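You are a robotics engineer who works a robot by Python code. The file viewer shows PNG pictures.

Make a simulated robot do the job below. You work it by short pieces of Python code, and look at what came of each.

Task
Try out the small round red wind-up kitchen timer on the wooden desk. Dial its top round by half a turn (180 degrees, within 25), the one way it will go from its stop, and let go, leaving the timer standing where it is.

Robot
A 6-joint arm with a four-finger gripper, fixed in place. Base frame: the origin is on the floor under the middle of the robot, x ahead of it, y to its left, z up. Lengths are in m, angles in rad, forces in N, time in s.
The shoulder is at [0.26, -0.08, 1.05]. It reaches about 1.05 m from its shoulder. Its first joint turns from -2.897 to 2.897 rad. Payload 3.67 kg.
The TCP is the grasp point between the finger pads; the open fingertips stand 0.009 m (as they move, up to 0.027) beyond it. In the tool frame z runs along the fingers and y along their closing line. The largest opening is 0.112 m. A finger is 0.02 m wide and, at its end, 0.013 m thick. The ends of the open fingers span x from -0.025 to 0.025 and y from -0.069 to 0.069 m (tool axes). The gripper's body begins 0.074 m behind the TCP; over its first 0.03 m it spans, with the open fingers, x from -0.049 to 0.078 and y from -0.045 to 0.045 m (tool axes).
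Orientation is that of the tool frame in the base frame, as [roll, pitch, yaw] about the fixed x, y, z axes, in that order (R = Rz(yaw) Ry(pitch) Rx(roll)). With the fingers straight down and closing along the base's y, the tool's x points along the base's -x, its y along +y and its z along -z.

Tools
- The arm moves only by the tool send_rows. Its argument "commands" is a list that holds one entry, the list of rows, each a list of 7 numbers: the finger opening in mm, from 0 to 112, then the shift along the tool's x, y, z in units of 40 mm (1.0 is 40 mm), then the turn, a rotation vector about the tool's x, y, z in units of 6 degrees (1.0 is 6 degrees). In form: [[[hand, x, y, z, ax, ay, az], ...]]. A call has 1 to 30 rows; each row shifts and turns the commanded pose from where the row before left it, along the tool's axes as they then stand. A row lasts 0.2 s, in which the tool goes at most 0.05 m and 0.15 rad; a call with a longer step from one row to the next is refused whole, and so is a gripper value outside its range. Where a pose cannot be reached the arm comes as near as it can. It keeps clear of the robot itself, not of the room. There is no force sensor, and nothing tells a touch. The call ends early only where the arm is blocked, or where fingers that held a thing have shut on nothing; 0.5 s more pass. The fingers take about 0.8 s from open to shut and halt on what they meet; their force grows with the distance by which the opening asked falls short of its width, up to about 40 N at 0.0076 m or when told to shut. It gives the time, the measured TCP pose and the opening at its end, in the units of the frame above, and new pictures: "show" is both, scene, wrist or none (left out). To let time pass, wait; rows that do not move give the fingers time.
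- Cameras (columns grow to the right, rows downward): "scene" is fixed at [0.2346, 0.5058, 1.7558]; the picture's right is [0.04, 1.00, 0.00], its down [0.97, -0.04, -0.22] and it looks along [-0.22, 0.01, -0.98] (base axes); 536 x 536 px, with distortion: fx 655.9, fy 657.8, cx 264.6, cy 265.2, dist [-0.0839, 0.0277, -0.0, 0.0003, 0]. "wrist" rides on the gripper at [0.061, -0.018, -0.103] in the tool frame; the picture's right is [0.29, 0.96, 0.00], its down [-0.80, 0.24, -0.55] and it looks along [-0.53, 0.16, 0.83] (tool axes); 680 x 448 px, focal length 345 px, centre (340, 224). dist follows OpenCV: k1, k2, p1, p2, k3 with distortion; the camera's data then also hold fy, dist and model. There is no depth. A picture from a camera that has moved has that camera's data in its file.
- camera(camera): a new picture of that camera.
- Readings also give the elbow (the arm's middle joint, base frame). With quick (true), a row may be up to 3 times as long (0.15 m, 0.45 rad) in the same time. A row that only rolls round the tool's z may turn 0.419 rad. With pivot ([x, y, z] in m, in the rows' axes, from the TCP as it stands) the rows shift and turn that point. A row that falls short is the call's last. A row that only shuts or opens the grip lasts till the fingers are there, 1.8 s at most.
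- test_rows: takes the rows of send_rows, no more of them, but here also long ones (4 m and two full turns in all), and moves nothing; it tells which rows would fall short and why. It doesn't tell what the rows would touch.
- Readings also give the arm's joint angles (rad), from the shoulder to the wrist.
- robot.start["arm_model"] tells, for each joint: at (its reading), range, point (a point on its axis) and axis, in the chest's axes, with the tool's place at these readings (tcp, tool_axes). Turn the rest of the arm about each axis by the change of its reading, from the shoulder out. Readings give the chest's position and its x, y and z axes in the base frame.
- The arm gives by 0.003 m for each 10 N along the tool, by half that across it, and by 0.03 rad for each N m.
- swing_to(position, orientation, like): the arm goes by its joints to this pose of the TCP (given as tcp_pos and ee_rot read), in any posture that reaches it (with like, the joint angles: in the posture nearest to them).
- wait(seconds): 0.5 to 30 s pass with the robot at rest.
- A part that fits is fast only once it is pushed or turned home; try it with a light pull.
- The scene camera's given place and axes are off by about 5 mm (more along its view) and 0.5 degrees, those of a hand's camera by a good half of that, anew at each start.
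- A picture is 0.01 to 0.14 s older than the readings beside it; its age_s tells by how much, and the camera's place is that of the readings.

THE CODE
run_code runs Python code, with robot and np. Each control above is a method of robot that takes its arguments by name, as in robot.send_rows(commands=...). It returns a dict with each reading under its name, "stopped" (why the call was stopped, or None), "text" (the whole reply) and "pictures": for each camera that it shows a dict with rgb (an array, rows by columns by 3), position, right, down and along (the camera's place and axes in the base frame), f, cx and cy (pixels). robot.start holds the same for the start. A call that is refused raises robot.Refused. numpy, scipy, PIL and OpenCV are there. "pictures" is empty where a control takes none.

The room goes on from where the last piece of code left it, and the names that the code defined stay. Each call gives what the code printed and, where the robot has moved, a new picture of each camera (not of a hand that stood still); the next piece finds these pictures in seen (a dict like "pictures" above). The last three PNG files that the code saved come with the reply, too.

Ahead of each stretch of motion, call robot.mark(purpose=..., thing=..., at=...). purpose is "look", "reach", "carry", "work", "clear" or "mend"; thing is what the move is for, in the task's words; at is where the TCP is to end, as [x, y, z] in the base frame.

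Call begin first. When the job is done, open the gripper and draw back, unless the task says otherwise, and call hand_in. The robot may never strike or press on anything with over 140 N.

Request:
begin()

```text
The code runs in /workdir/runs/start0.
time: 0.0
tcp_pos: [0.0175, 0.376, 1.2487]
ee_rot: [3.141, 0.0, -3.141]
gripper_width: 0.112
joint angles: [-2.197, 0.225, 0.0, 1.365, 0.0, 1.55, 2.196]
elbow: [0.1813, 0.0293, 1.4533]
chest position: [0.2602, 0.0005, 1.0486]
chest axes: [[1.0, 0.0004, -0.0008], [-0.0004, 1.0, -0.0007], [0.0008, 0.0007, 1.0]]
at 0 s; pictures: scene, wrist
```

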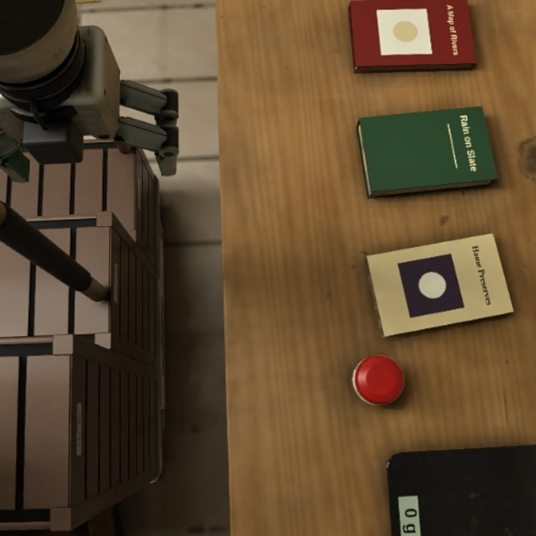

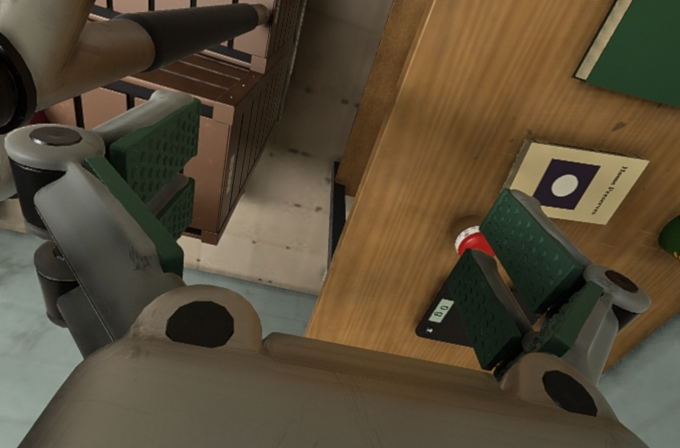

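```python
import numpy as np, cv2
from PIL import Image
s=robot.start
for k,v in s.items():
    if k!='pictures': print(k, v)
for c,p in s['pictures'].items():
    print(c,{k:(v if k!='rgb' else v.shape) for k,v in p.items()})
im=s['pictures']['scene']['rgb']
Image.fromarray(im[335:425,335:425]).resize((900,900),Image.BICUBIC).save('a.png')
im=s['pictures']['wrist']['rgb']
Image.fromarray(im[200:290,430:520]).resize((900,900),Image.BICUBIC).save('b.png')
```

```text
stopped None
text time: 0.0
tcp_pos: [0.0175, 0.376, 1.2487]
ee_rot: [3.141, 0.0, -3.141]
gripper_width: 0.112
joint angles: [-2.197, 0.225, 0.0, 1.365, 0.0, 1.55, 2.196]
elbow: [0.1813, 0.0293, 1.4533]
chest position: [0.2602, 0.0005, 1.0486]
chest axes: [[1.0, 0.0004, -0.0008], [-0.0004, 1.0, -0.0007], [0.0008, 0.0007, 1.0]]
time 0.0
tcp_pos [0.0175, 0.376, 1.2487]
ee_rot [3.141, 0.0, -3.141]
gripper_width 0.112
joint angles [-2.197, 0.225, 0.0, 1.365, 0.0, 1.55, 2.196]
elbow [0.1813, 0.0293, 1.4533]
chest position [0.2602, 0.0005, 1.0486]
chest axes [[1.0, 0.0004, -0.0008], [-0.0004, 1.0, -0.0007], [0.0008, 0.0007, 1.0]]
arm_model {'at': [-2.19702, 0.22602, 0.0, 1.36555, -0.00017, 1.54985, 2.19632], 'range': [[-2.86234, 2.86234], [-1.46608, 2.05949], [0.0, 0.0], [0.03491, 2.56563], [-2.86234, 2.86234], [-2.00713, 2.00713], [-3.00197, 3.00197]], 'point': [[-0.0007, -0.0806, -0.1491], [-0.0008, -0.0807, 0.0009], [-0.0176, -0.0577, 0.1249], [-0.0797, 0.0276, 0.4052], [-0.1507, 0.1257, 0.4427], [-0.2446, 0.3733, 0.4375], [-0.2446, 0.3734, 0.3675]], 'axis': [[0.0008, 0.0007, -1.0], [-0.8102, -0.5862, -0.001], [0.0, 0.0, 0.0], [-0.8102, -0.5862, -0.001], [-0.586, 0.81, -0.0206], [-0.8102, -0.5862, -0.0011], [0.0007, 0.0009, -1.0]], 'slides': [False, False, False, False, False, False, False], 'tcp': [-0.2445, 0.3735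, 0.201], 'tool_axes': [[-1.0, -0.0007, -0.0007], [-0.0007, 1.0, 0.0009], [0.0007, 0.0009, -1.0]]}
scene {'position': array([0.2346, 0.5058, 1.7558]), 'right': array([0.0449, 0.999 , 0.    ]), 'down': array([ 0.9749, -0.0439, -0.2182]), 'along': array([-0.218 ,  0.0098, -0.9759]), 'f': 655.9, 'cx': 264.6, 'cy': 265.2, 'fy': 657.8, 'dist': array([-0.0839,  0.0277, -0.    ,  0.0003,  0.    ]), 'model': 'radial', 'age_s': 0.016, 'rgb': (536, 536, 3)}
wrist {'position': array([-0.0447,  0.3577,  1.3522]), 'right': array([-2.902e-01,  9.570e-01, -3.000e-04]), 'down': array([0.7972, 0.2418, 0.5532]), 'along': array([ 0.5295,  0.1603, -0.833 ]), 'f': 344.9, 'cx': 340.0, 'cy': 224.0, 'age_s': 0.031, 'rgb': (448, 680, 3)}
at 0 s; pictures: a.png, b.png
```

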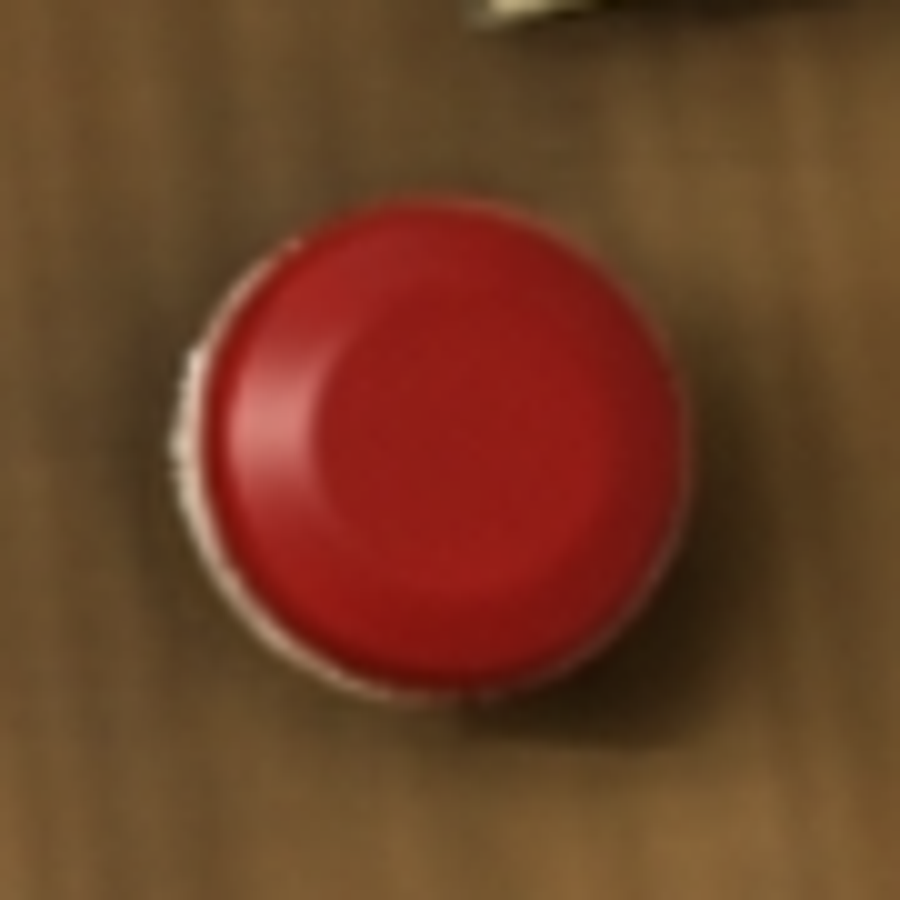

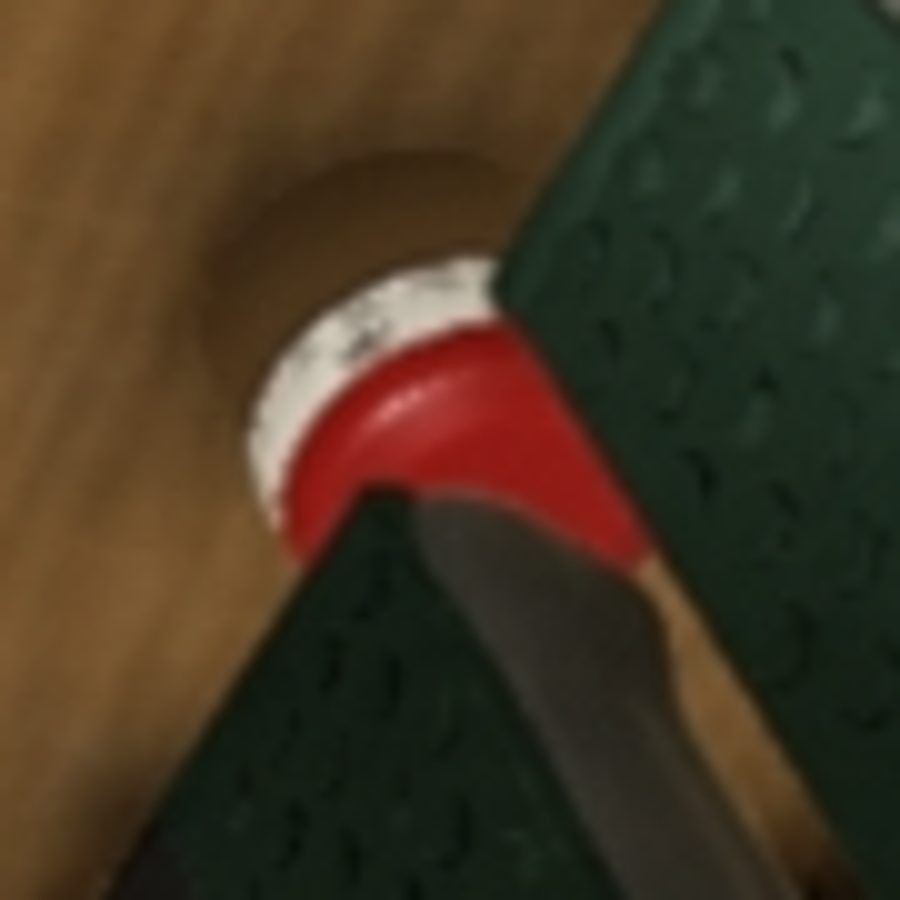

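```python
def ray(p,u,v):
    if 'dist' in p:
        K=np.array([[p['f'],0,p['cx']],[0,p['fy'],p['cy']],[0,0,1]])
        x,y=cv2.undistortPoints(np.array([[[u,v]]],float),K,np.array(p['dist']))[0,0]
    else:
        x,y=(u-p['cx'])/p['f'],(v-p['cy'])/p['f']
    d=x*np.array(p['right'])+y*np.array(p['down'])+np.array(p['along'])
    return np.array(p['position']),d/np.linalg.norm(d)
def tri(rs):
    A=np.zeros((3,3));b=np.zeros(3)
    for o,d in rs:
        M=np.eye(3)-np.outer(d,d);A+=M;b+=M@o
    X=np.linalg.solve(A,b)
    return X,[np.linalg.norm(np.cross(X-o,d)) for o,d in rs]
def onz(p,u,v,z):
    o,d=ray(p,u,v);return o+d*(z-o[2])/d[2]
def proj(p,X):
    X=np.atleast_2d(X)-np.array(p['position'])
    c=np.stack([X@np.array(p['right']),X@np.array(p['down']),X@np.array(p['along'])],1)
    K=np.array([[p['f'],0,p['cx']],[0,p.get('fy',p['f']),p['cy']],[0,0,1]])
    return cv2.projectPoints(c,np.zeros(3),np.zeros(3),K,np.array(p.get('dist',np.zeros(5))))[0][:,0]
S0=s['pictures']['scene'];W0=s['pictures']['wrist']
for n,a,b in [('knot',(444,220),(620,127)),('circle',(432,285),(564,185)),('bookc',(367,255),(531,142)),('bookc2',(493,234),(650,160)),('green',(371,194),(586,80)),('timer',(380,379),(478,247))]:
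    print(n,tri([ray(S0,*a),ray(W0,*b)]))
Image.fromarray(S0['rgb']).resize((1072,1072),Image.BICUBIC).save('a.png')
Image.fromarray(W0['rgb']).resize((1360,896),Image.BICUBIC).save('b.png')
```

```text
knot (array([-0.01199822,  0.76573237,  0.88804   ]), [np.float64(2.166751232538815e-05), np.float64(2.1667512325397785e-05)])
circle (array([0.08101588, 0.73553863, 0.90353997]), [np.float64(8.334458830163484e-05), np.float64(8.334458830145774e-05)])
bookc (array([0.03765866, 0.65095475, 0.90610372]), [np.float64(0.0007908095153069474), np.float64(0.0007908095153069289)])
bookc2 (array([0.01382796, 0.82765901, 0.90099705]), [np.float64(0.0004289496777253735), np.float64(0.0004289496777254341)])
green (array([-0.04764919,  0.66381916,  0.9113247 ]), [np.float64(0.0016739341724292746), np.float64(0.0016739341724292074)])
timer (array([0.20122242, 0.65143586, 0.93316766]), [np.float64(0.0007220551645735765), np.float64(0.000722055164573729)])
at 0 s; pictures: a.png, b.png
```

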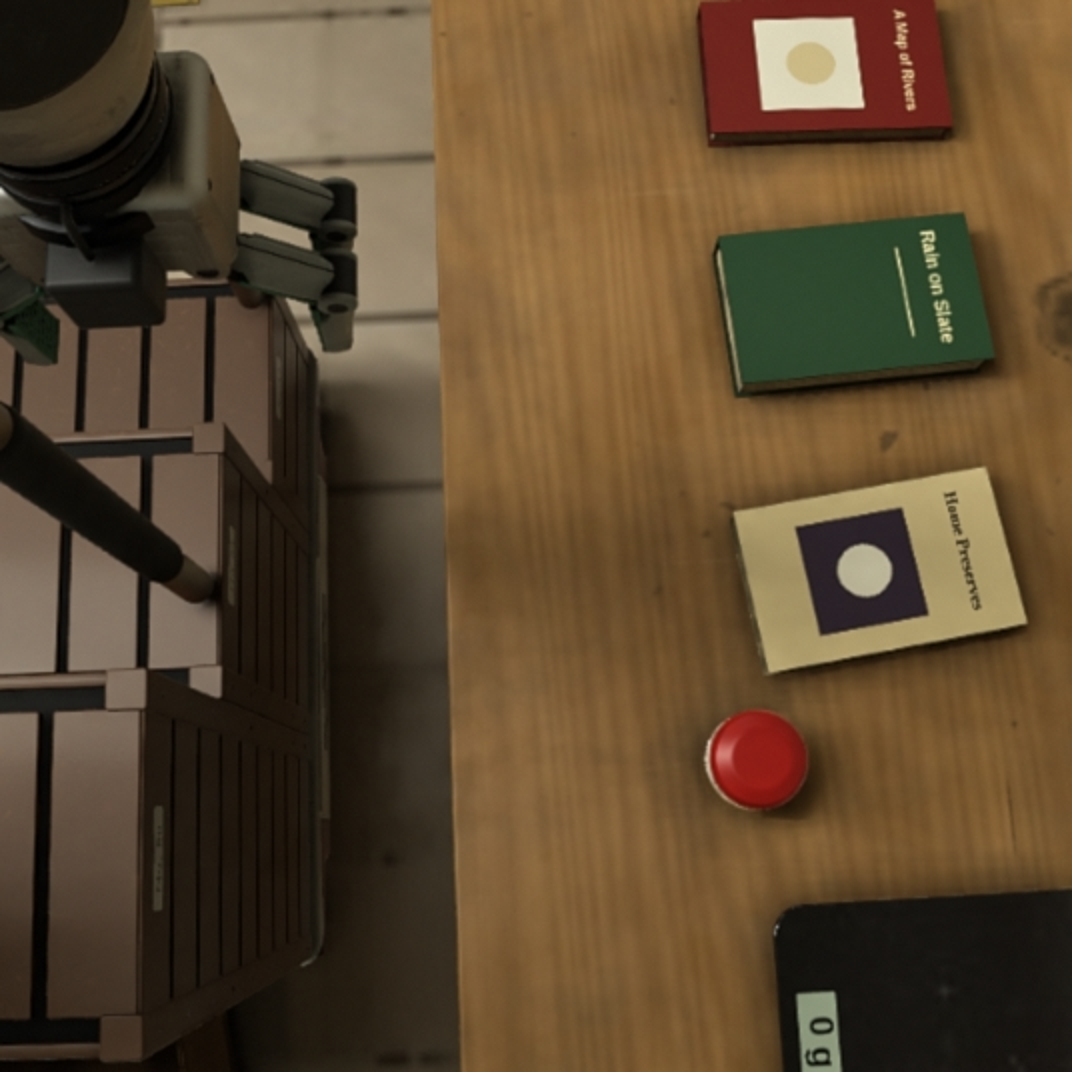

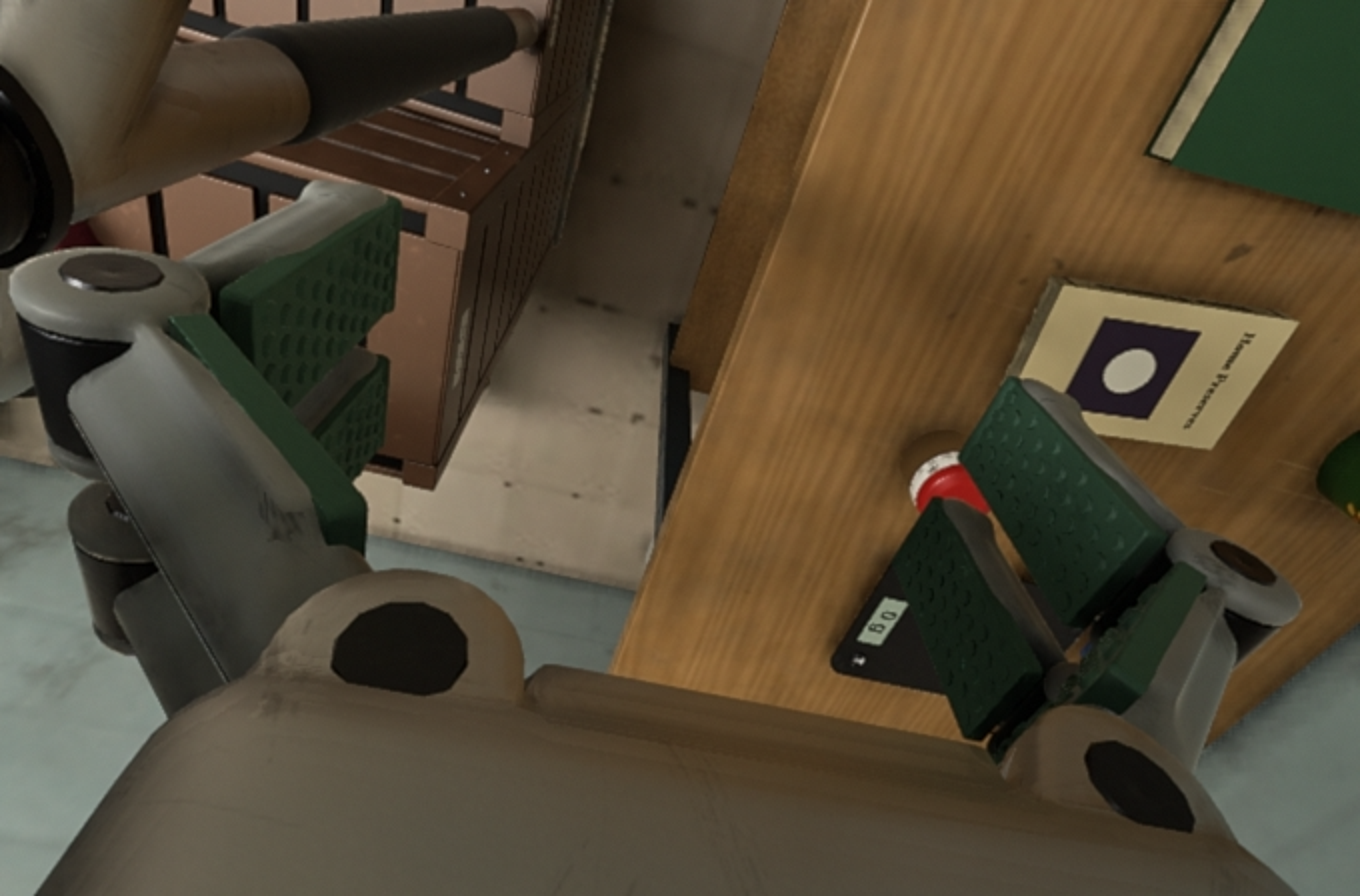

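```python
from scipy.spatial.transform import Rotation as Rot, Slerp
def Rof(r): return Rot.from_euler('xyz',r['ee_rot']).as_matrix()
def Rdown(az,tilt=0,taz=None):
    a=np.radians(az);x=np.array([np.cos(a),np.sin(a),0]);z=np.array([0,0,-1.]);R=np.stack([x,np.cross(z,x),z],1)
    if tilt:
        t=np.radians(taz);h=np.array([np.cos(t),np.sin(t),0])   # body leans toward h
        R=Rot.from_rotvec(np.cross([0,0,1],h)*np.radians(tilt)).as_matrix()@R
    return R
def ease(n,ramp=0.3):
    t=(np.arange(n)+.5)/n;v=np.minimum(1,np.minimum(t,1-t)/ramp);return np.cumsum(v)/v.sum()
def mkrows(p0,R0,poses):
    rows=[];p,R=np.array(p0),R0
    for g,q,Q in poses:
        rows.append([float(g)]+list(map(float,R.T@(q-p)/0.04))+list(map(float,Rot.from_matrix(R.T@Q).as_rotvec()/np.radians(6))))
        p,R=q,Q
    return rows
def line(p0,R0,g0,p1,R1,g1,n,ctrl=None):
    p0,p1=np.array(p0),np.array(p1);rv=Rot.from_matrix(R0.T@R1).as_rotvec();out=[]
    for u in ease(n):
        q=p0+(p1-p0)*u if ctrl is None else (1-u)**2*p0+2*u*(1-u)*np.array(ctrl)+u*u*p1
        out.append((g0+(g1-g0)*u,q,R0@Rot.from_rotvec(rv*u).as_matrix()))
    return out
def mx(rows):
    a=np.array(rows);return np.linalg.norm(a[:,1:4],axis=1).max()*.04,np.linalg.norm(a[:,4:],axis=1).max()*np.radians(6)
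cp,cR=np.array(s['tcp_pos']),Rof(s)
pA=np.array([0.222,0.580,0.998]);RA=Rdown(282,18,-70)
rows=mkrows(cp,cR,line(cp,cR,112,pA,RA,112,18))
print(mx(rows))
print(robot.test_rows(commands=[rows])['text'])
def wcam(p,R):
    R0=Rof(s);T=R@R0.T
    return dict(position=p+T@(W0['position']-np.array(s['tcp_pos'])),right=T@W0['right'],down=T@W0['down'],along=T@W0['along'],f=W0['f'],cx=340,cy=224)
print(proj(wcam(pA,RA),[[0.201,0.652,0.888],[0.201,0.652,0.945]]),wcam(pA,RA)['position'])
```

```text
(np.float64(0.03028390436600383), np.float64(0.1424755784763166))
would fall short: row 6, 7, 8, 9, 10, 11, 12, 13, 14, 15, 16, 17, 18 (row 6: the arm would meet the robot's body; short by 0.018 m and 0.087 rad; another posture of the arm reaches the last pose)
[[324.80948882 163.03561513]
 [317.81456161 224.92449835]] [0.2626048  0.49582527 1.07662471]
at 0 s; pictures: scene, wrist
```

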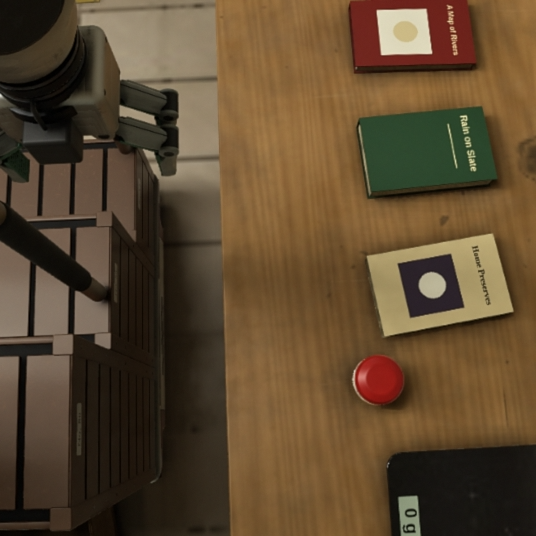

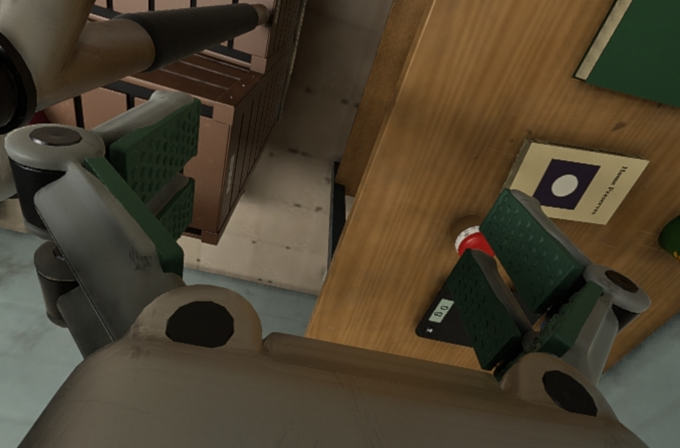

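```python
print(tri([ray(S0,103,292),ray(W0,265,14)]), tri([ray(S0,3,215),ray(W0,148,40)]))
for ctrl in [(0.08,0.56,1.22),(0.05,0.58,1.2),(0.12,0.56,1.25)]:
  for RA_ in [Rdown(282,18,-70),Rdown(282,10,-70),Rdown(282)]:
    rows=mkrows(cp,cR,line(cp,cR,112,pA,RA_,112,18,ctrl))
    print(ctrl,mx(rows),robot.test_rows(commands=[rows])['text'])
```

```text
(array([0.02070595, 0.23771286, 0.64475974]), [np.float64(0.0020809526209242006), np.float64(0.002080952620924141)]) (array([0.01787672, 0.23650938, 1.08701153]), [np.float64(0.003020284904482103), np.float64(0.0030202849044821674)])
(0.08, 0.56, 1.22) (np.float64(0.03564132501132998), np.float64(0.1424755784763166)) every row is in reach
(0.08, 0.56, 1.22) (np.float64(0.035641325011329966), np.float64(0.1413933328336992)) every row is in reach
(0.08, 0.56, 1.22) (np.float64(0.03564132501132998), np.float64(0.14091016971861053)) every row is in reach
(0.05, 0.58, 1.2) (np.float64(0.03544194616189306), np.float64(0.1424755784763166)) would fall short: row 8, 9, 10, 11, 12, 13, 14, 15, 16, 17, 18 (row 8: the arm would meet the robot's body; short by 0.004 m and 0.017 rad; another posture of the arm reaches the last pose)
(0.05, 0.58, 1.2) (np.float64(0.03544194616189305), np.float64(0.1413933328336992)) every row is in reach
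(0.05, 0.58, 1.2) (np.float64(0.035441946161893056), np.float64(0.14091016971861053)) every row is in reach
(0.12, 0.56, 1.25) (np.float64(0.03606354489290238), np.float64(0.1424755784763166)) every row is in reach
(0.12, 0.56, 1.25) (np.float64(0.03606354489290237), np.float64(0.1413933328336992)) every row is in reach
(0.12, 0.56, 1.25) (np.float64(0.03606354489290238), np.float64(0.14091016971861053)) every row is in reach
at 0 s; pictures: scene, wrist
```

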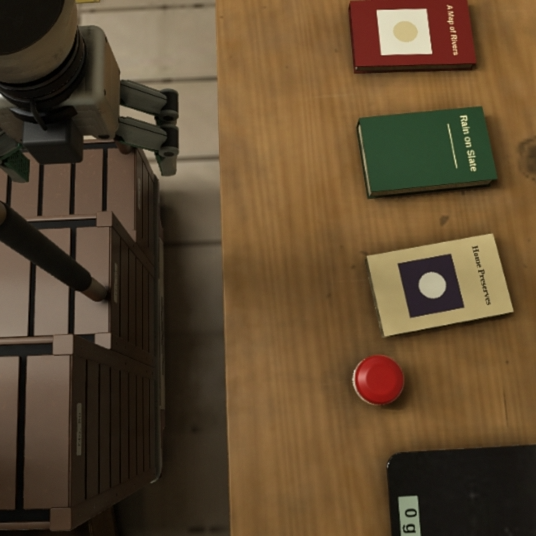

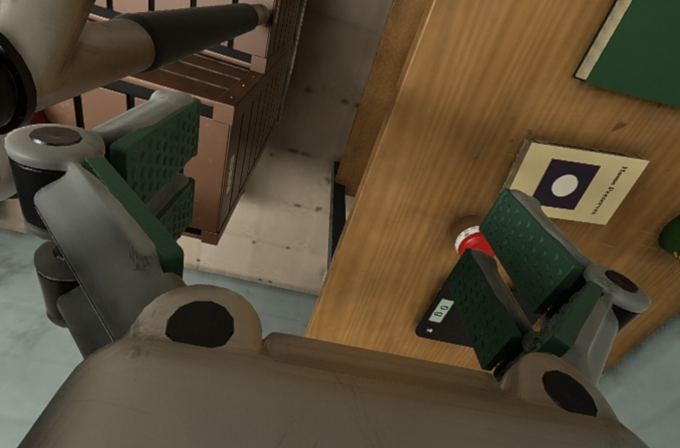

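```python
rows=mkrows(cp,cR,line(cp,cR,112,pA,RA,100,18,(0.13,0.55,1.24)))
t=robot.test_rows(commands=[rows])['text'];print(t)
if t.startswith('every'):
    robot.mark(purpose='reach',thing='red kitchen timer',at=pA.tolist())
    rA=robot.send_rows(commands=[rows],show='both');print(rA['text'])
    cp,cR=pA,RA
    WA=rA['pictures']['wrist'];SA=rA['pictures']['scene']
    Image.fromarray(WA['rgb'][100:300,220:420]).resize((1000,1000),Image.BICUBIC).save('a.png')
```

```text
every row is in reach
time: 4.8
tcp_pos: [0.2194, 0.5798, 1.0009]
ee_rot: [3.092, 0.313, -1.371]
gripper_width: 0.1007
joint angles: [-1.714, 0.525, 0.0, 1.597, 0.099, 0.709, -0.131]
elbow: [0.2247, 0.1672, 1.3967]
joints allow a turn about the tool's z of: [3.142, -2.793]
chest position: [0.2604, 0.001, 1.0486]
chest axes: [[1.0, 0.0, -0.0009], [0.0, 1.0, -0.0012], [0.0009, 0.0012, 1.0]]
at 5 s; pictures: scene, wrist, a.png
```

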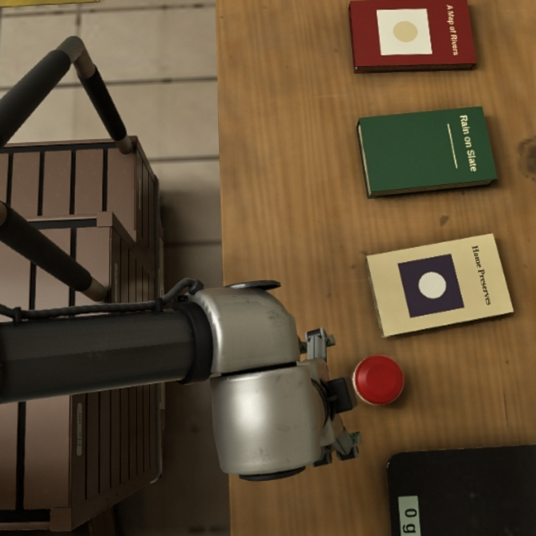

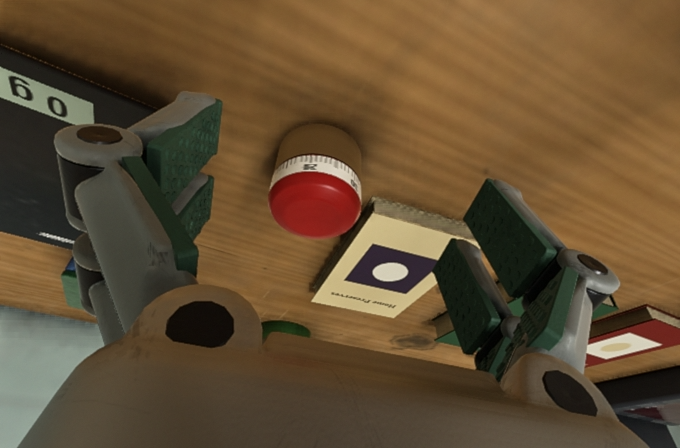

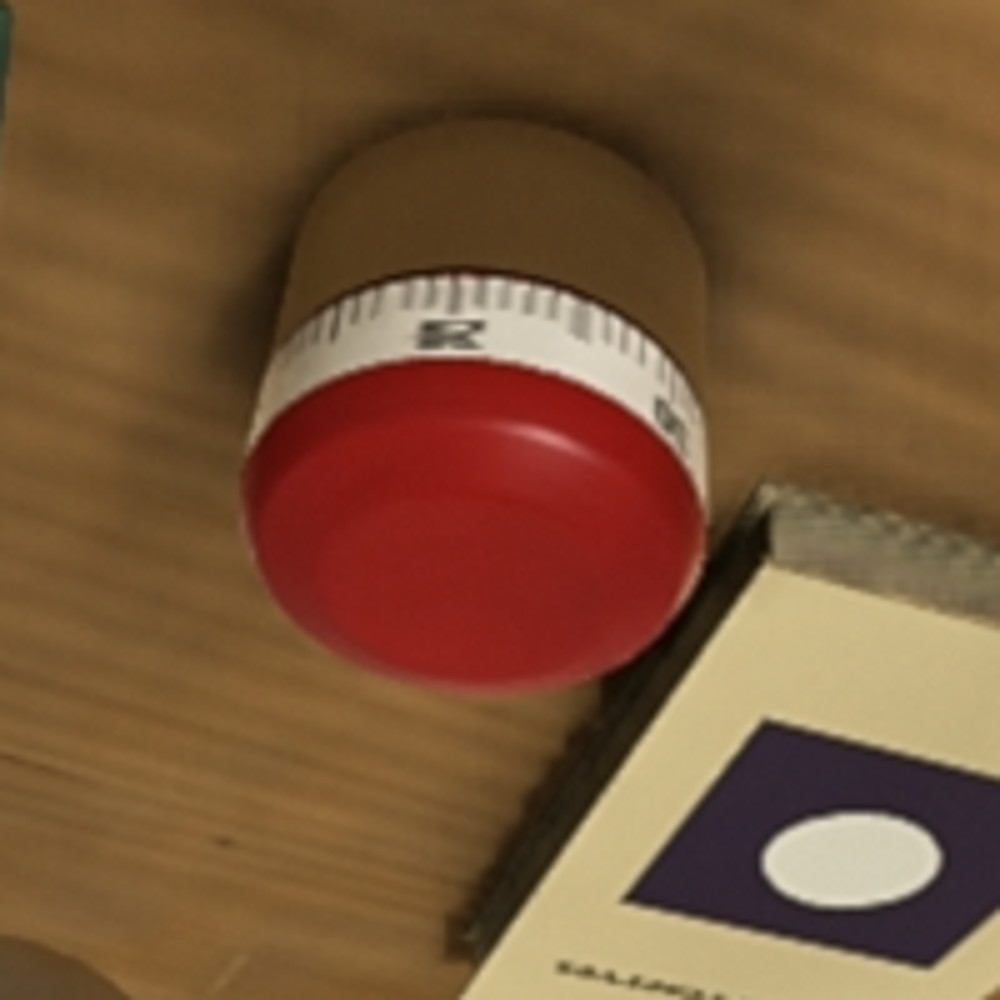

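```python
from scipy.optimize import least_squares
def c2p(pts,x0=220,y0=100,k=5): return np.array([[x0+(x+.5)/k-.5,y0+(y+.5)/k-.5] for x,y in pts])
bot=c2p([(305,205),(350,155),(420,122),(490,113),(560,125),(630,160),(685,215)])
blo=c2p([(280,347),(320,312),(380,285),(460,273),(540,283),(610,315),(670,368)])
bhi=c2p([(262,432),(300,395),(360,367),(430,357),(510,363),(590,388),(660,435),(695,490)])
th=np.radians(np.arange(0,360,0.5))
def circ(c,r,z): return np.stack([c[0]+r*np.cos(th),c[1]+r*np.sin(th),np.full_like(th,z)],1)
def dist(p,C,pts):
    q=proj(p,C);return np.linalg.norm(q[None]-pts[:,None],axis=2).min(1)
sflat=c2p([(320,440),(350,345),(460,287),(560,330),(612,440),(565,550),(460,595),(360,545)],335,335,10)
shi=c2p([(203,440),(235,315),(320,225),(440,197),(580,240),(665,335),(690,450),(650,570),(560,660),(440,690),(320,655),(235,565)],335,335,10)
wflat=c2p([(320,570),(365,512),(470,492),(570,520),(630,590)])
def res(x):
    c=x[:2];r,z0,z1,z2,rf,z3=x[2:]
    f=lambda p,pts,rr,z:[np.linalg.norm(onz(p,*a,z)[:2]-c)-rr for a in pts]
    return np.r_[f(WA,bot,r-0.0005,z0),f(WA,blo,r,z1),f(WA,bhi,r,z2),f(S0,shi,r,z2),f(S0,sflat,rf,z3),f(WA,wflat,rf,z3)]*1000
o=least_squares(res,[0.2,0.652,0.03,0.888,0.92,0.935,0.018,0.95]);print(o.x,np.round(o.fun,1))
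fit=o.x
def unwrap(p,c,r,z0,z1,a0,a1,k=6):
    a=np.radians(np.arange(a0,a1,1/k));dz=r*np.radians(1/k);z=np.arange(z1,z0,-dz)
    A,Z=np.meshgrid(a,z);X=np.stack([c[0]+r*np.cos(A),c[1]+r*np.sin(A),Z],-1)
    q=proj(p,X.reshape(-1,3)).reshape(*A.shape,2).astype(np.float32)
    im=cv2.remap(p['rgb'],q[...,0],q[...,1],cv2.INTER_CUBIC)
    for d in range(int(np.ceil(a0/20)*20),int(a1),20):
        x=int((d-a0)*k);cv2.line(im,(x,0),(x,10),(255,255,0),1);cv2.putText(im,str(d),(x-12,25),0,0.45,(255,255,0),1)
    return im
Image.fromarray(unwrap(WA,fit[:2],fit[2],fit[3],fit[7],-170,20)).save('a.png')
for n,a,b in [('circle',(432,285),(390,271.5)),('bookc',(384,336),(373,213)),('bookc2',(513,312),(311,301))]:
    print(n,tri([ray(S0,*a),ray(WA,*b)]))
print(tri([ray(W0,564,185),ray(WA,390,271.5)]),tri([ray(W0,605.5,224),ray(WA,311,301)]))
print(WA['position'])
```

```text
[0.20213166 0.64951416 0.03011622 0.89176864 0.92374564 0.93764349
 0.01831944 0.94681076] [ 0.9  0.6  0.4  0.3 -0.1 -0.7 -0.9  0.4  0.4  0.4  0.5  0.3 -0.6 -1.6
  0.   0.4  0.6  0.3  0.  -0.3 -0.8 -1.6  0.5  0.8  1.2  0.6  0.5  0.4
 -0.3 -1.5 -1.2 -0.5  0.2  0.5 -0.8 -0.3  0.6  0.2  0.  -0.6 -0.  -0.5
  0.2 -0.  -0.1  0.3  1.1]
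circle (array([0.08192348, 0.7365487 , 0.90248259]), [np.float64(0.0012940152423775461), np.float64(0.0012940152423776433)])
bookc (array([0.14686854, 0.66592545, 0.9064178 ]), [np.float64(0.0012905353663290307), np.float64(0.0012905353663291196)])
bookc2 (array([0.12203047, 0.84079324, 0.90268327]), [np.float64(0.00023004405686181132), np.float64(0.00023004405686188897)])
(array([0.08186416, 0.73824142, 0.9012086 ]), [np.float64(0.000534159185623399), np.float64(0.0005341591856236575)]) (array([0.12090113, 0.84293753, 0.90149678]), [np.float64(3.590021139075124e-05), np.float64(3.5900211390749725e-05)])
[0.26   0.4958 1.0793]
at 5 s; pictures: a.png
```

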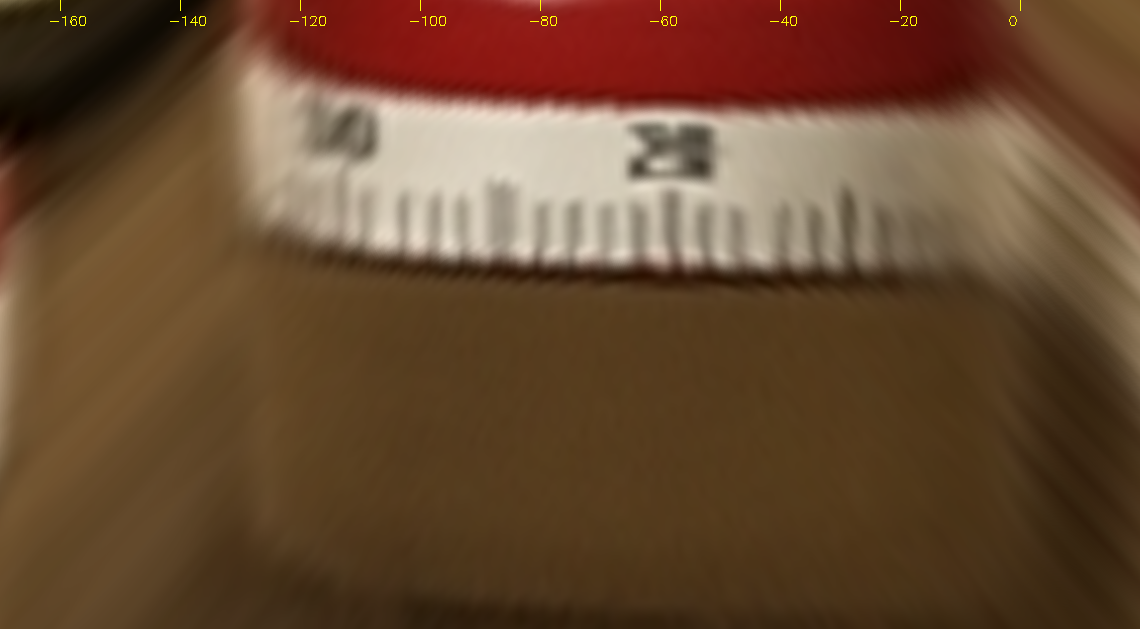

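```python
ims=[robot.camera(camera='wrist')['pictures']['wrist']['rgb'].astype(float) for i in range(6)]
WAm=dict(WA);WAm['rgb']=np.mean(ims,0).round().astype(np.uint8)
sides=c2p([(285,290),(262,385),(708,300),(710,450)])
def sil(p,pts,c,r):
    out=[]
    for a in pts:
        o,d=ray(p,*a);n=np.array([-d[1],d[0]])/np.hypot(*d[:2]);out.append(abs((c-o[:2])@n)-r)
    return out
def res(x,r=0.0305):
    c=x[:2];z0,z1,z2=x[2:]
    f=lambda p,pts,rr,z:[np.linalg.norm(onz(p,*a,z)[:2]-c)-rr for a in pts]
    return np.r_[f(WA,bot,r-0.001,z0),f(WA,blo,r,z1),f(WA,bhi,r,z2),sil(WA,sides,c,r)]*1000
for r in (0.030,0.0305,0.031):
    o=least_squares(res,[0.2,0.652,0.888,0.92,0.935],args=(r,));print(r,o.x,np.round(o.fun,1))
o=least_squares(res,[0.2,0.652,0.888,0.92,0.935])
a=unwrap(WAm,o.x[:2],0.0305,o.x[3]-0.008,o.x[4]+0.006,-220,20,5)
b=unwrap(W0,np.array([0.2005,0.653]),0.0305,0.905,0.945,-220,20,5)
Image.fromarray(np.vstack([a,b])).save('a.png')
Image.fromarray(WAm['rgb'][145:215,262:372][::-1,::-1]).resize((1320,840),Image.LANCZOS).save('b.png')
```

```text
0.03 [0.2018711  0.65303887 0.88584734 0.91956609 0.93387359] [ 0.9  0.2 -0.1 -0.  -0.1 -0.2  0.3 -0.  -0.1  0.   0.3  0.4 -0.2 -0.6
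 -0.4 -0.1  0.2  0.1  0.   0.   0.  -0.3 -0.4 -0.3  0.   0.5]
0.0305 [0.20089641 0.65567349 0.8826295  0.91688547 0.93143302] [ 0.9  0.2 -0.1 -0.  -0.1 -0.2  0.3 -0.  -0.1  0.   0.3  0.4 -0.2 -0.6
 -0.4 -0.1  0.2  0.1  0.   0.   0.  -0.3 -0.4 -0.3  0.   0.5]
0.031 [0.19992174 0.65830807 0.87941174 0.91420491 0.92899249] [ 0.9  0.2 -0.1 -0.  -0.1 -0.2  0.3 -0.  -0.1  0.   0.3  0.4 -0.2 -0.6
 -0.4 -0.1  0.2  0.1  0.   0.   0.  -0.3 -0.4 -0.3  0.   0.5]
at 5 s; pictures: a.png, b.png
```

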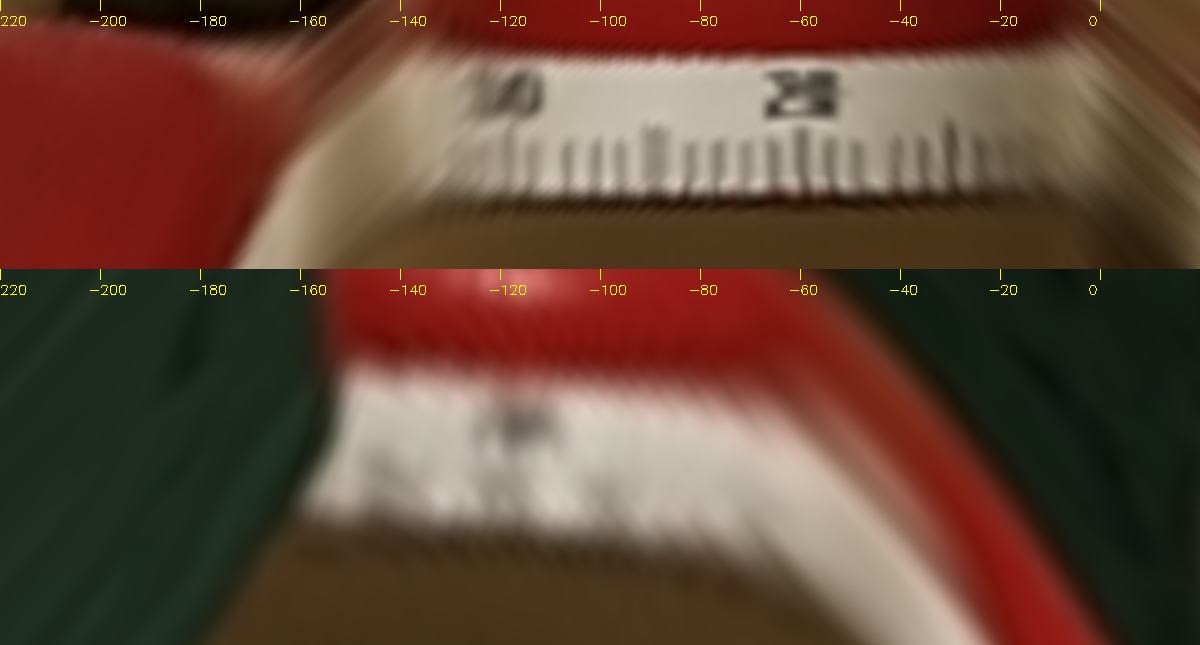

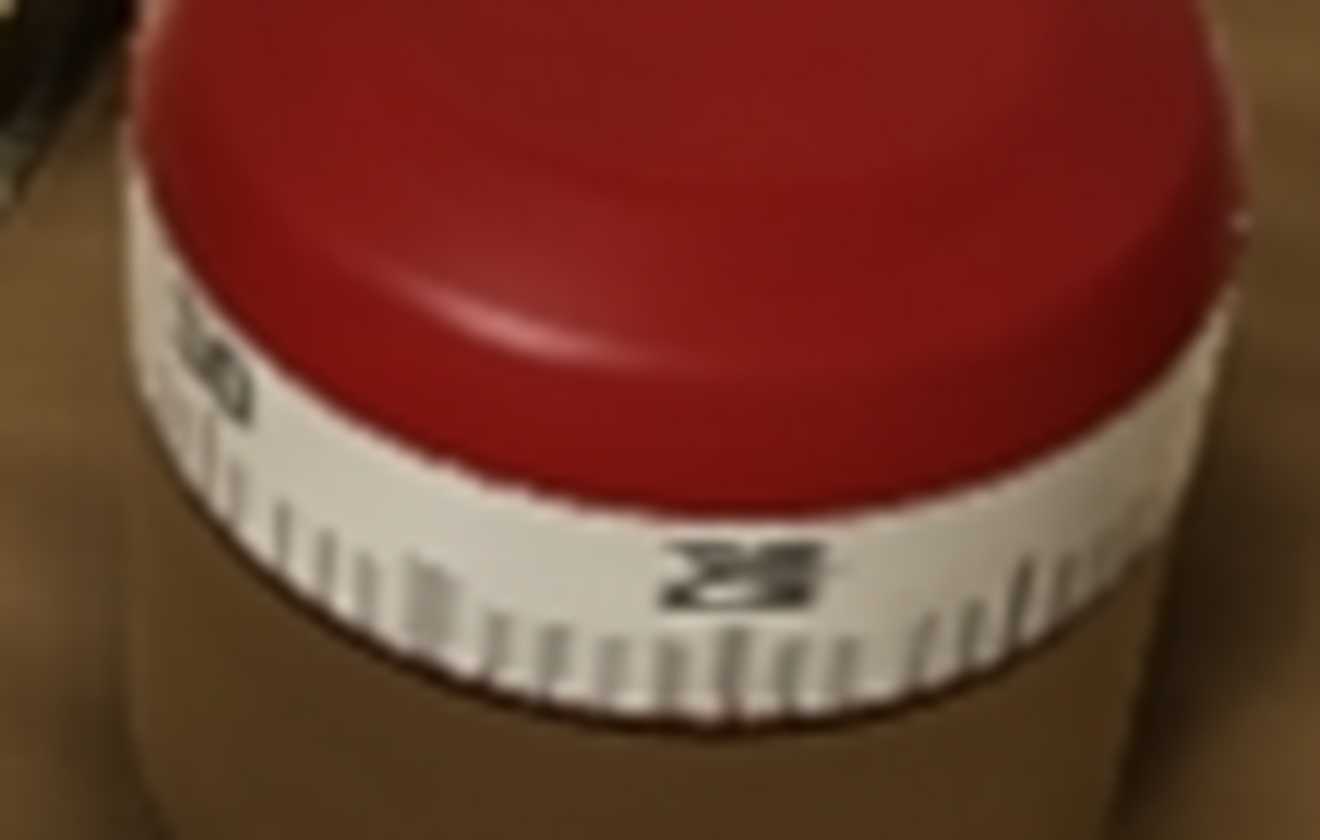

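```python
from PIL import ImageFont, ImageDraw
font=None
for nm in ['DejaVuSans-Bold.ttf','DejaVuSans.ttf','LiberationSans-Bold.ttf']:
    try: font=ImageFont.truetype(nm,100);print(nm);break
    except Exception as e: print(nm,e)
if font is None: font=ImageFont.load_default(100)
def glyph(t,sw=0):
    im=Image.new('L',(300,200),0);ImageDraw.Draw(im).text((40,30),t,font=font,fill=255,stroke_width=sw);return np.array(im.crop(im.getbbox()),np.float32)/255
c=o.x[:2];r=0.0305;zl,zh=o.x[3],o.x[4]
def cylmap(p,x0,x1,y0,y1,k):
    u,v=np.meshgrid(x0-.5+(np.arange((x1-x0)*k)+.5)/k,y0-.5+(np.arange((y1-y0)*k)+.5)/k)
    d=((u-340)/p['f'])[...,None]*p['right']+((v-224)/p['f'])[...,None]*p['down']+p['along']
    oo=p['position'][:2]-c;A=(d[...,:2]**2).sum(-1);B=d[...,:2]@oo;D=B*B-A*(oo@oo-r*r)
    t=(-B-np.sqrt(np.maximum(D,0)))/A;X=p['position']+t[...,None]*d
    return np.degrees(np.arctan2(X[...,1]-c[1],X[...,0]-c[0])),X[...,2],D>0
G=WAm['rgb'][...,1].astype(float)
outs=[]
for box,a0 in [((346,362,175,195),-119),((299,323,159,175),-60)]:
    k=6;AZ,Z,ok=cylmap(WA,*box,k);az1,z1,ok1=cylmap(WA,*box,1)
    m=ok1&(abs(az1-a0)<13)&(z1<zh-0.0012)&(z1>zh-0.008)
    g=G[box[2]:box[3],box[0]:box[1]];tiles=[g]
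    for t in ['10','20','30','40','50','0','15','25']:
        gl=np.pad(glyph(t),1)
        def model(x):
            U=((AZ-x[0])/x[2]+.5)*gl.shape[1];V=(((zh-Z)*1000-x[1])/x[3]+.5)*gl.shape[0]
            im=cv2.remap(cv2.GaussianBlur(gl,(0,0),1.5),U.astype(np.float32),V.astype(np.float32),cv2.INTER_LINEAR)*ok
            im=cv2.GaussianBlur(im,(31,31),x[4]*k);im=im.reshape(g.shape[0],k,g.shape[1],k).mean((1,3))
            A=np.stack([im,np.ones_like(im),az1-a0],-1);w=np.linalg.lstsq(A[m],g[m],rcond=None)[0];return A@w
        best=min((least_squares(lambda x:(model(x)-g)[m],[a0+da,4,15,5,.35],diff_step=[.002,.03,.02,.03,.1],bounds=([a0-5,2.5,5,4,.1],[a0+5,6,19,6.5,.8])) for da in(-1.5,0,1.5)),key=lambda q:q.cost)
        print(a0,t,round(np.sqrt(2*best.cost/m.sum()),1),np.round(best.x,2));tiles.append(np.where(m,model(best.x),g))
    outs.append(cv2.resize(np.clip(np.hstack(tiles[:5]),0,255).astype(np.uint8),(1320,int(1320/5/g.shape[1]*g.shape[0])),interpolation=cv2.INTER_NEAREST))
Image.fromarray(np.vstack(outs)).save('a.png')
```

```text
DejaVuSans-Bold.ttf cannot open resource
DejaVuSans.ttf cannot open resource
LiberationSans-Bold.ttf cannot open resource
-119 10 9.5 [-118.69    4.13   13.65    4.71    0.71]
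-119 20 11.4 [-118.54    4.09   13.19    4.44    0.72]
-119 30 9.5 [-118.68    4.04   13.65    4.69    0.67]
-119 40 13.3 [-118.65    4.05   13.37    4.88    0.77]
-119 50 9.0 [-118.53    3.94   13.13    4.95    0.7 ]
-119 0 16.0 [-115.99    4.21    7.92    4.14    0.8 ]
-119 15 9.7 [-118.97    4.1    14.25    4.52    0.8 ]
-119 25 12.0 [-118.56    4.02   13.4     4.48    0.8 ]
-60 10 24.3 [-59.36   3.73  12.19   4.41   0.8 ]
-60 20 19.5 [-60.06   3.82  13.86   4.55   0.8 ]
-60 30 21.7 [-60.     3.74  13.74   4.65   0.8 ]
-60 40 25.2 [-59.56   3.8   12.88   4.56   0.8 ]
-60 50 23.0 [-59.25   3.76  12.47   4.73   0.8 ]
-60 0 26.6 [-59.58   4.31  12.7    4.46   0.8 ]
-60 15 23.7 [-59.27   3.75  12.96   4.39   0.8 ]
-60 25 17.3 [-59.85   3.86  14.55   4.53   0.8 ]
at 5 s; pictures: a.png
```

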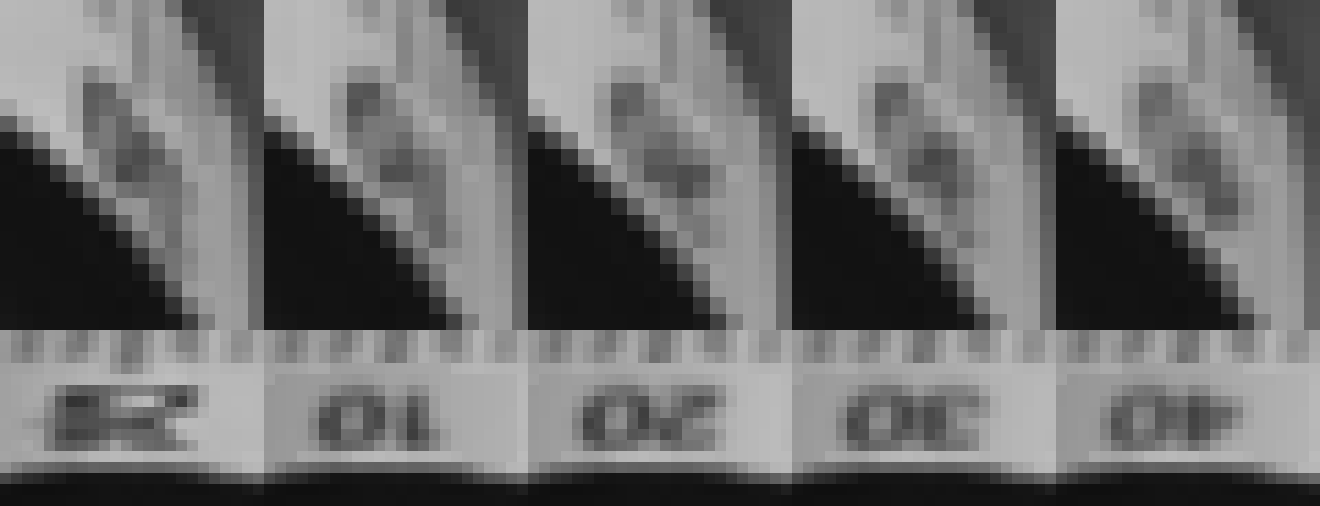

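```python
pB=np.array([0.212,0.638,0.972]);RB=Rdown(315,12,-45)
cp,cR=np.array(rA['tcp_pos']),Rof(rA)
rows=mkrows(cp,cR,line(cp,cR,100,pB,RB,84,7))
t=robot.test_rows(commands=[rows])['text'];print(mx(rows),t)
if t.startswith('every'):
    robot.mark(purpose='reach',thing='red kitchen timer',at=pB.tolist())
    rB=robot.send_rows(commands=[rows],show='both');print(rB['text'])
    WB=robot.camera(camera='wrist')['pictures']['wrist']
    print(Rot.from_matrix(RB).as_euler('xyz'))
    Image.fromarray(WB['rgb'][60:310,200:450][::-1,::-1]).resize((1000,1000),Image.BICUBIC).save('a.png')
    Image.fromarray(unwrap(WB,np.array([0.202,0.652]),0.030,0.905,0.945,-120,60,6)).save('b.png')
```

```text
(np.float64(0.013334058519412391), np.float64(0.11901108935896071)) every row is in reach
time: 6.5
tcp_pos: [0.2144, 0.6376, 0.9707]
ee_rot: [-3.139, 0.206, -0.785]
gripper_width: 0.0834
joint angles: [-1.691, 0.763, 0.0, 1.225, 0.147, 0.993, -0.738]
elbow: [0.2226, 0.2381, 1.3306]
joints allow a turn about the tool's z of: [3.665, -2.269]
chest position: [0.2611, 0.0019, 1.0483]
chest axes: [[1.0, -0.0001, -0.001], [0.0001, 1.0, -0.0017], [0.001, 0.0017, 1.0]]
[ 3.14159265  0.20943951 -0.78539816]
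at 7 s; pictures: scene, wrist, a.png, b.png
```

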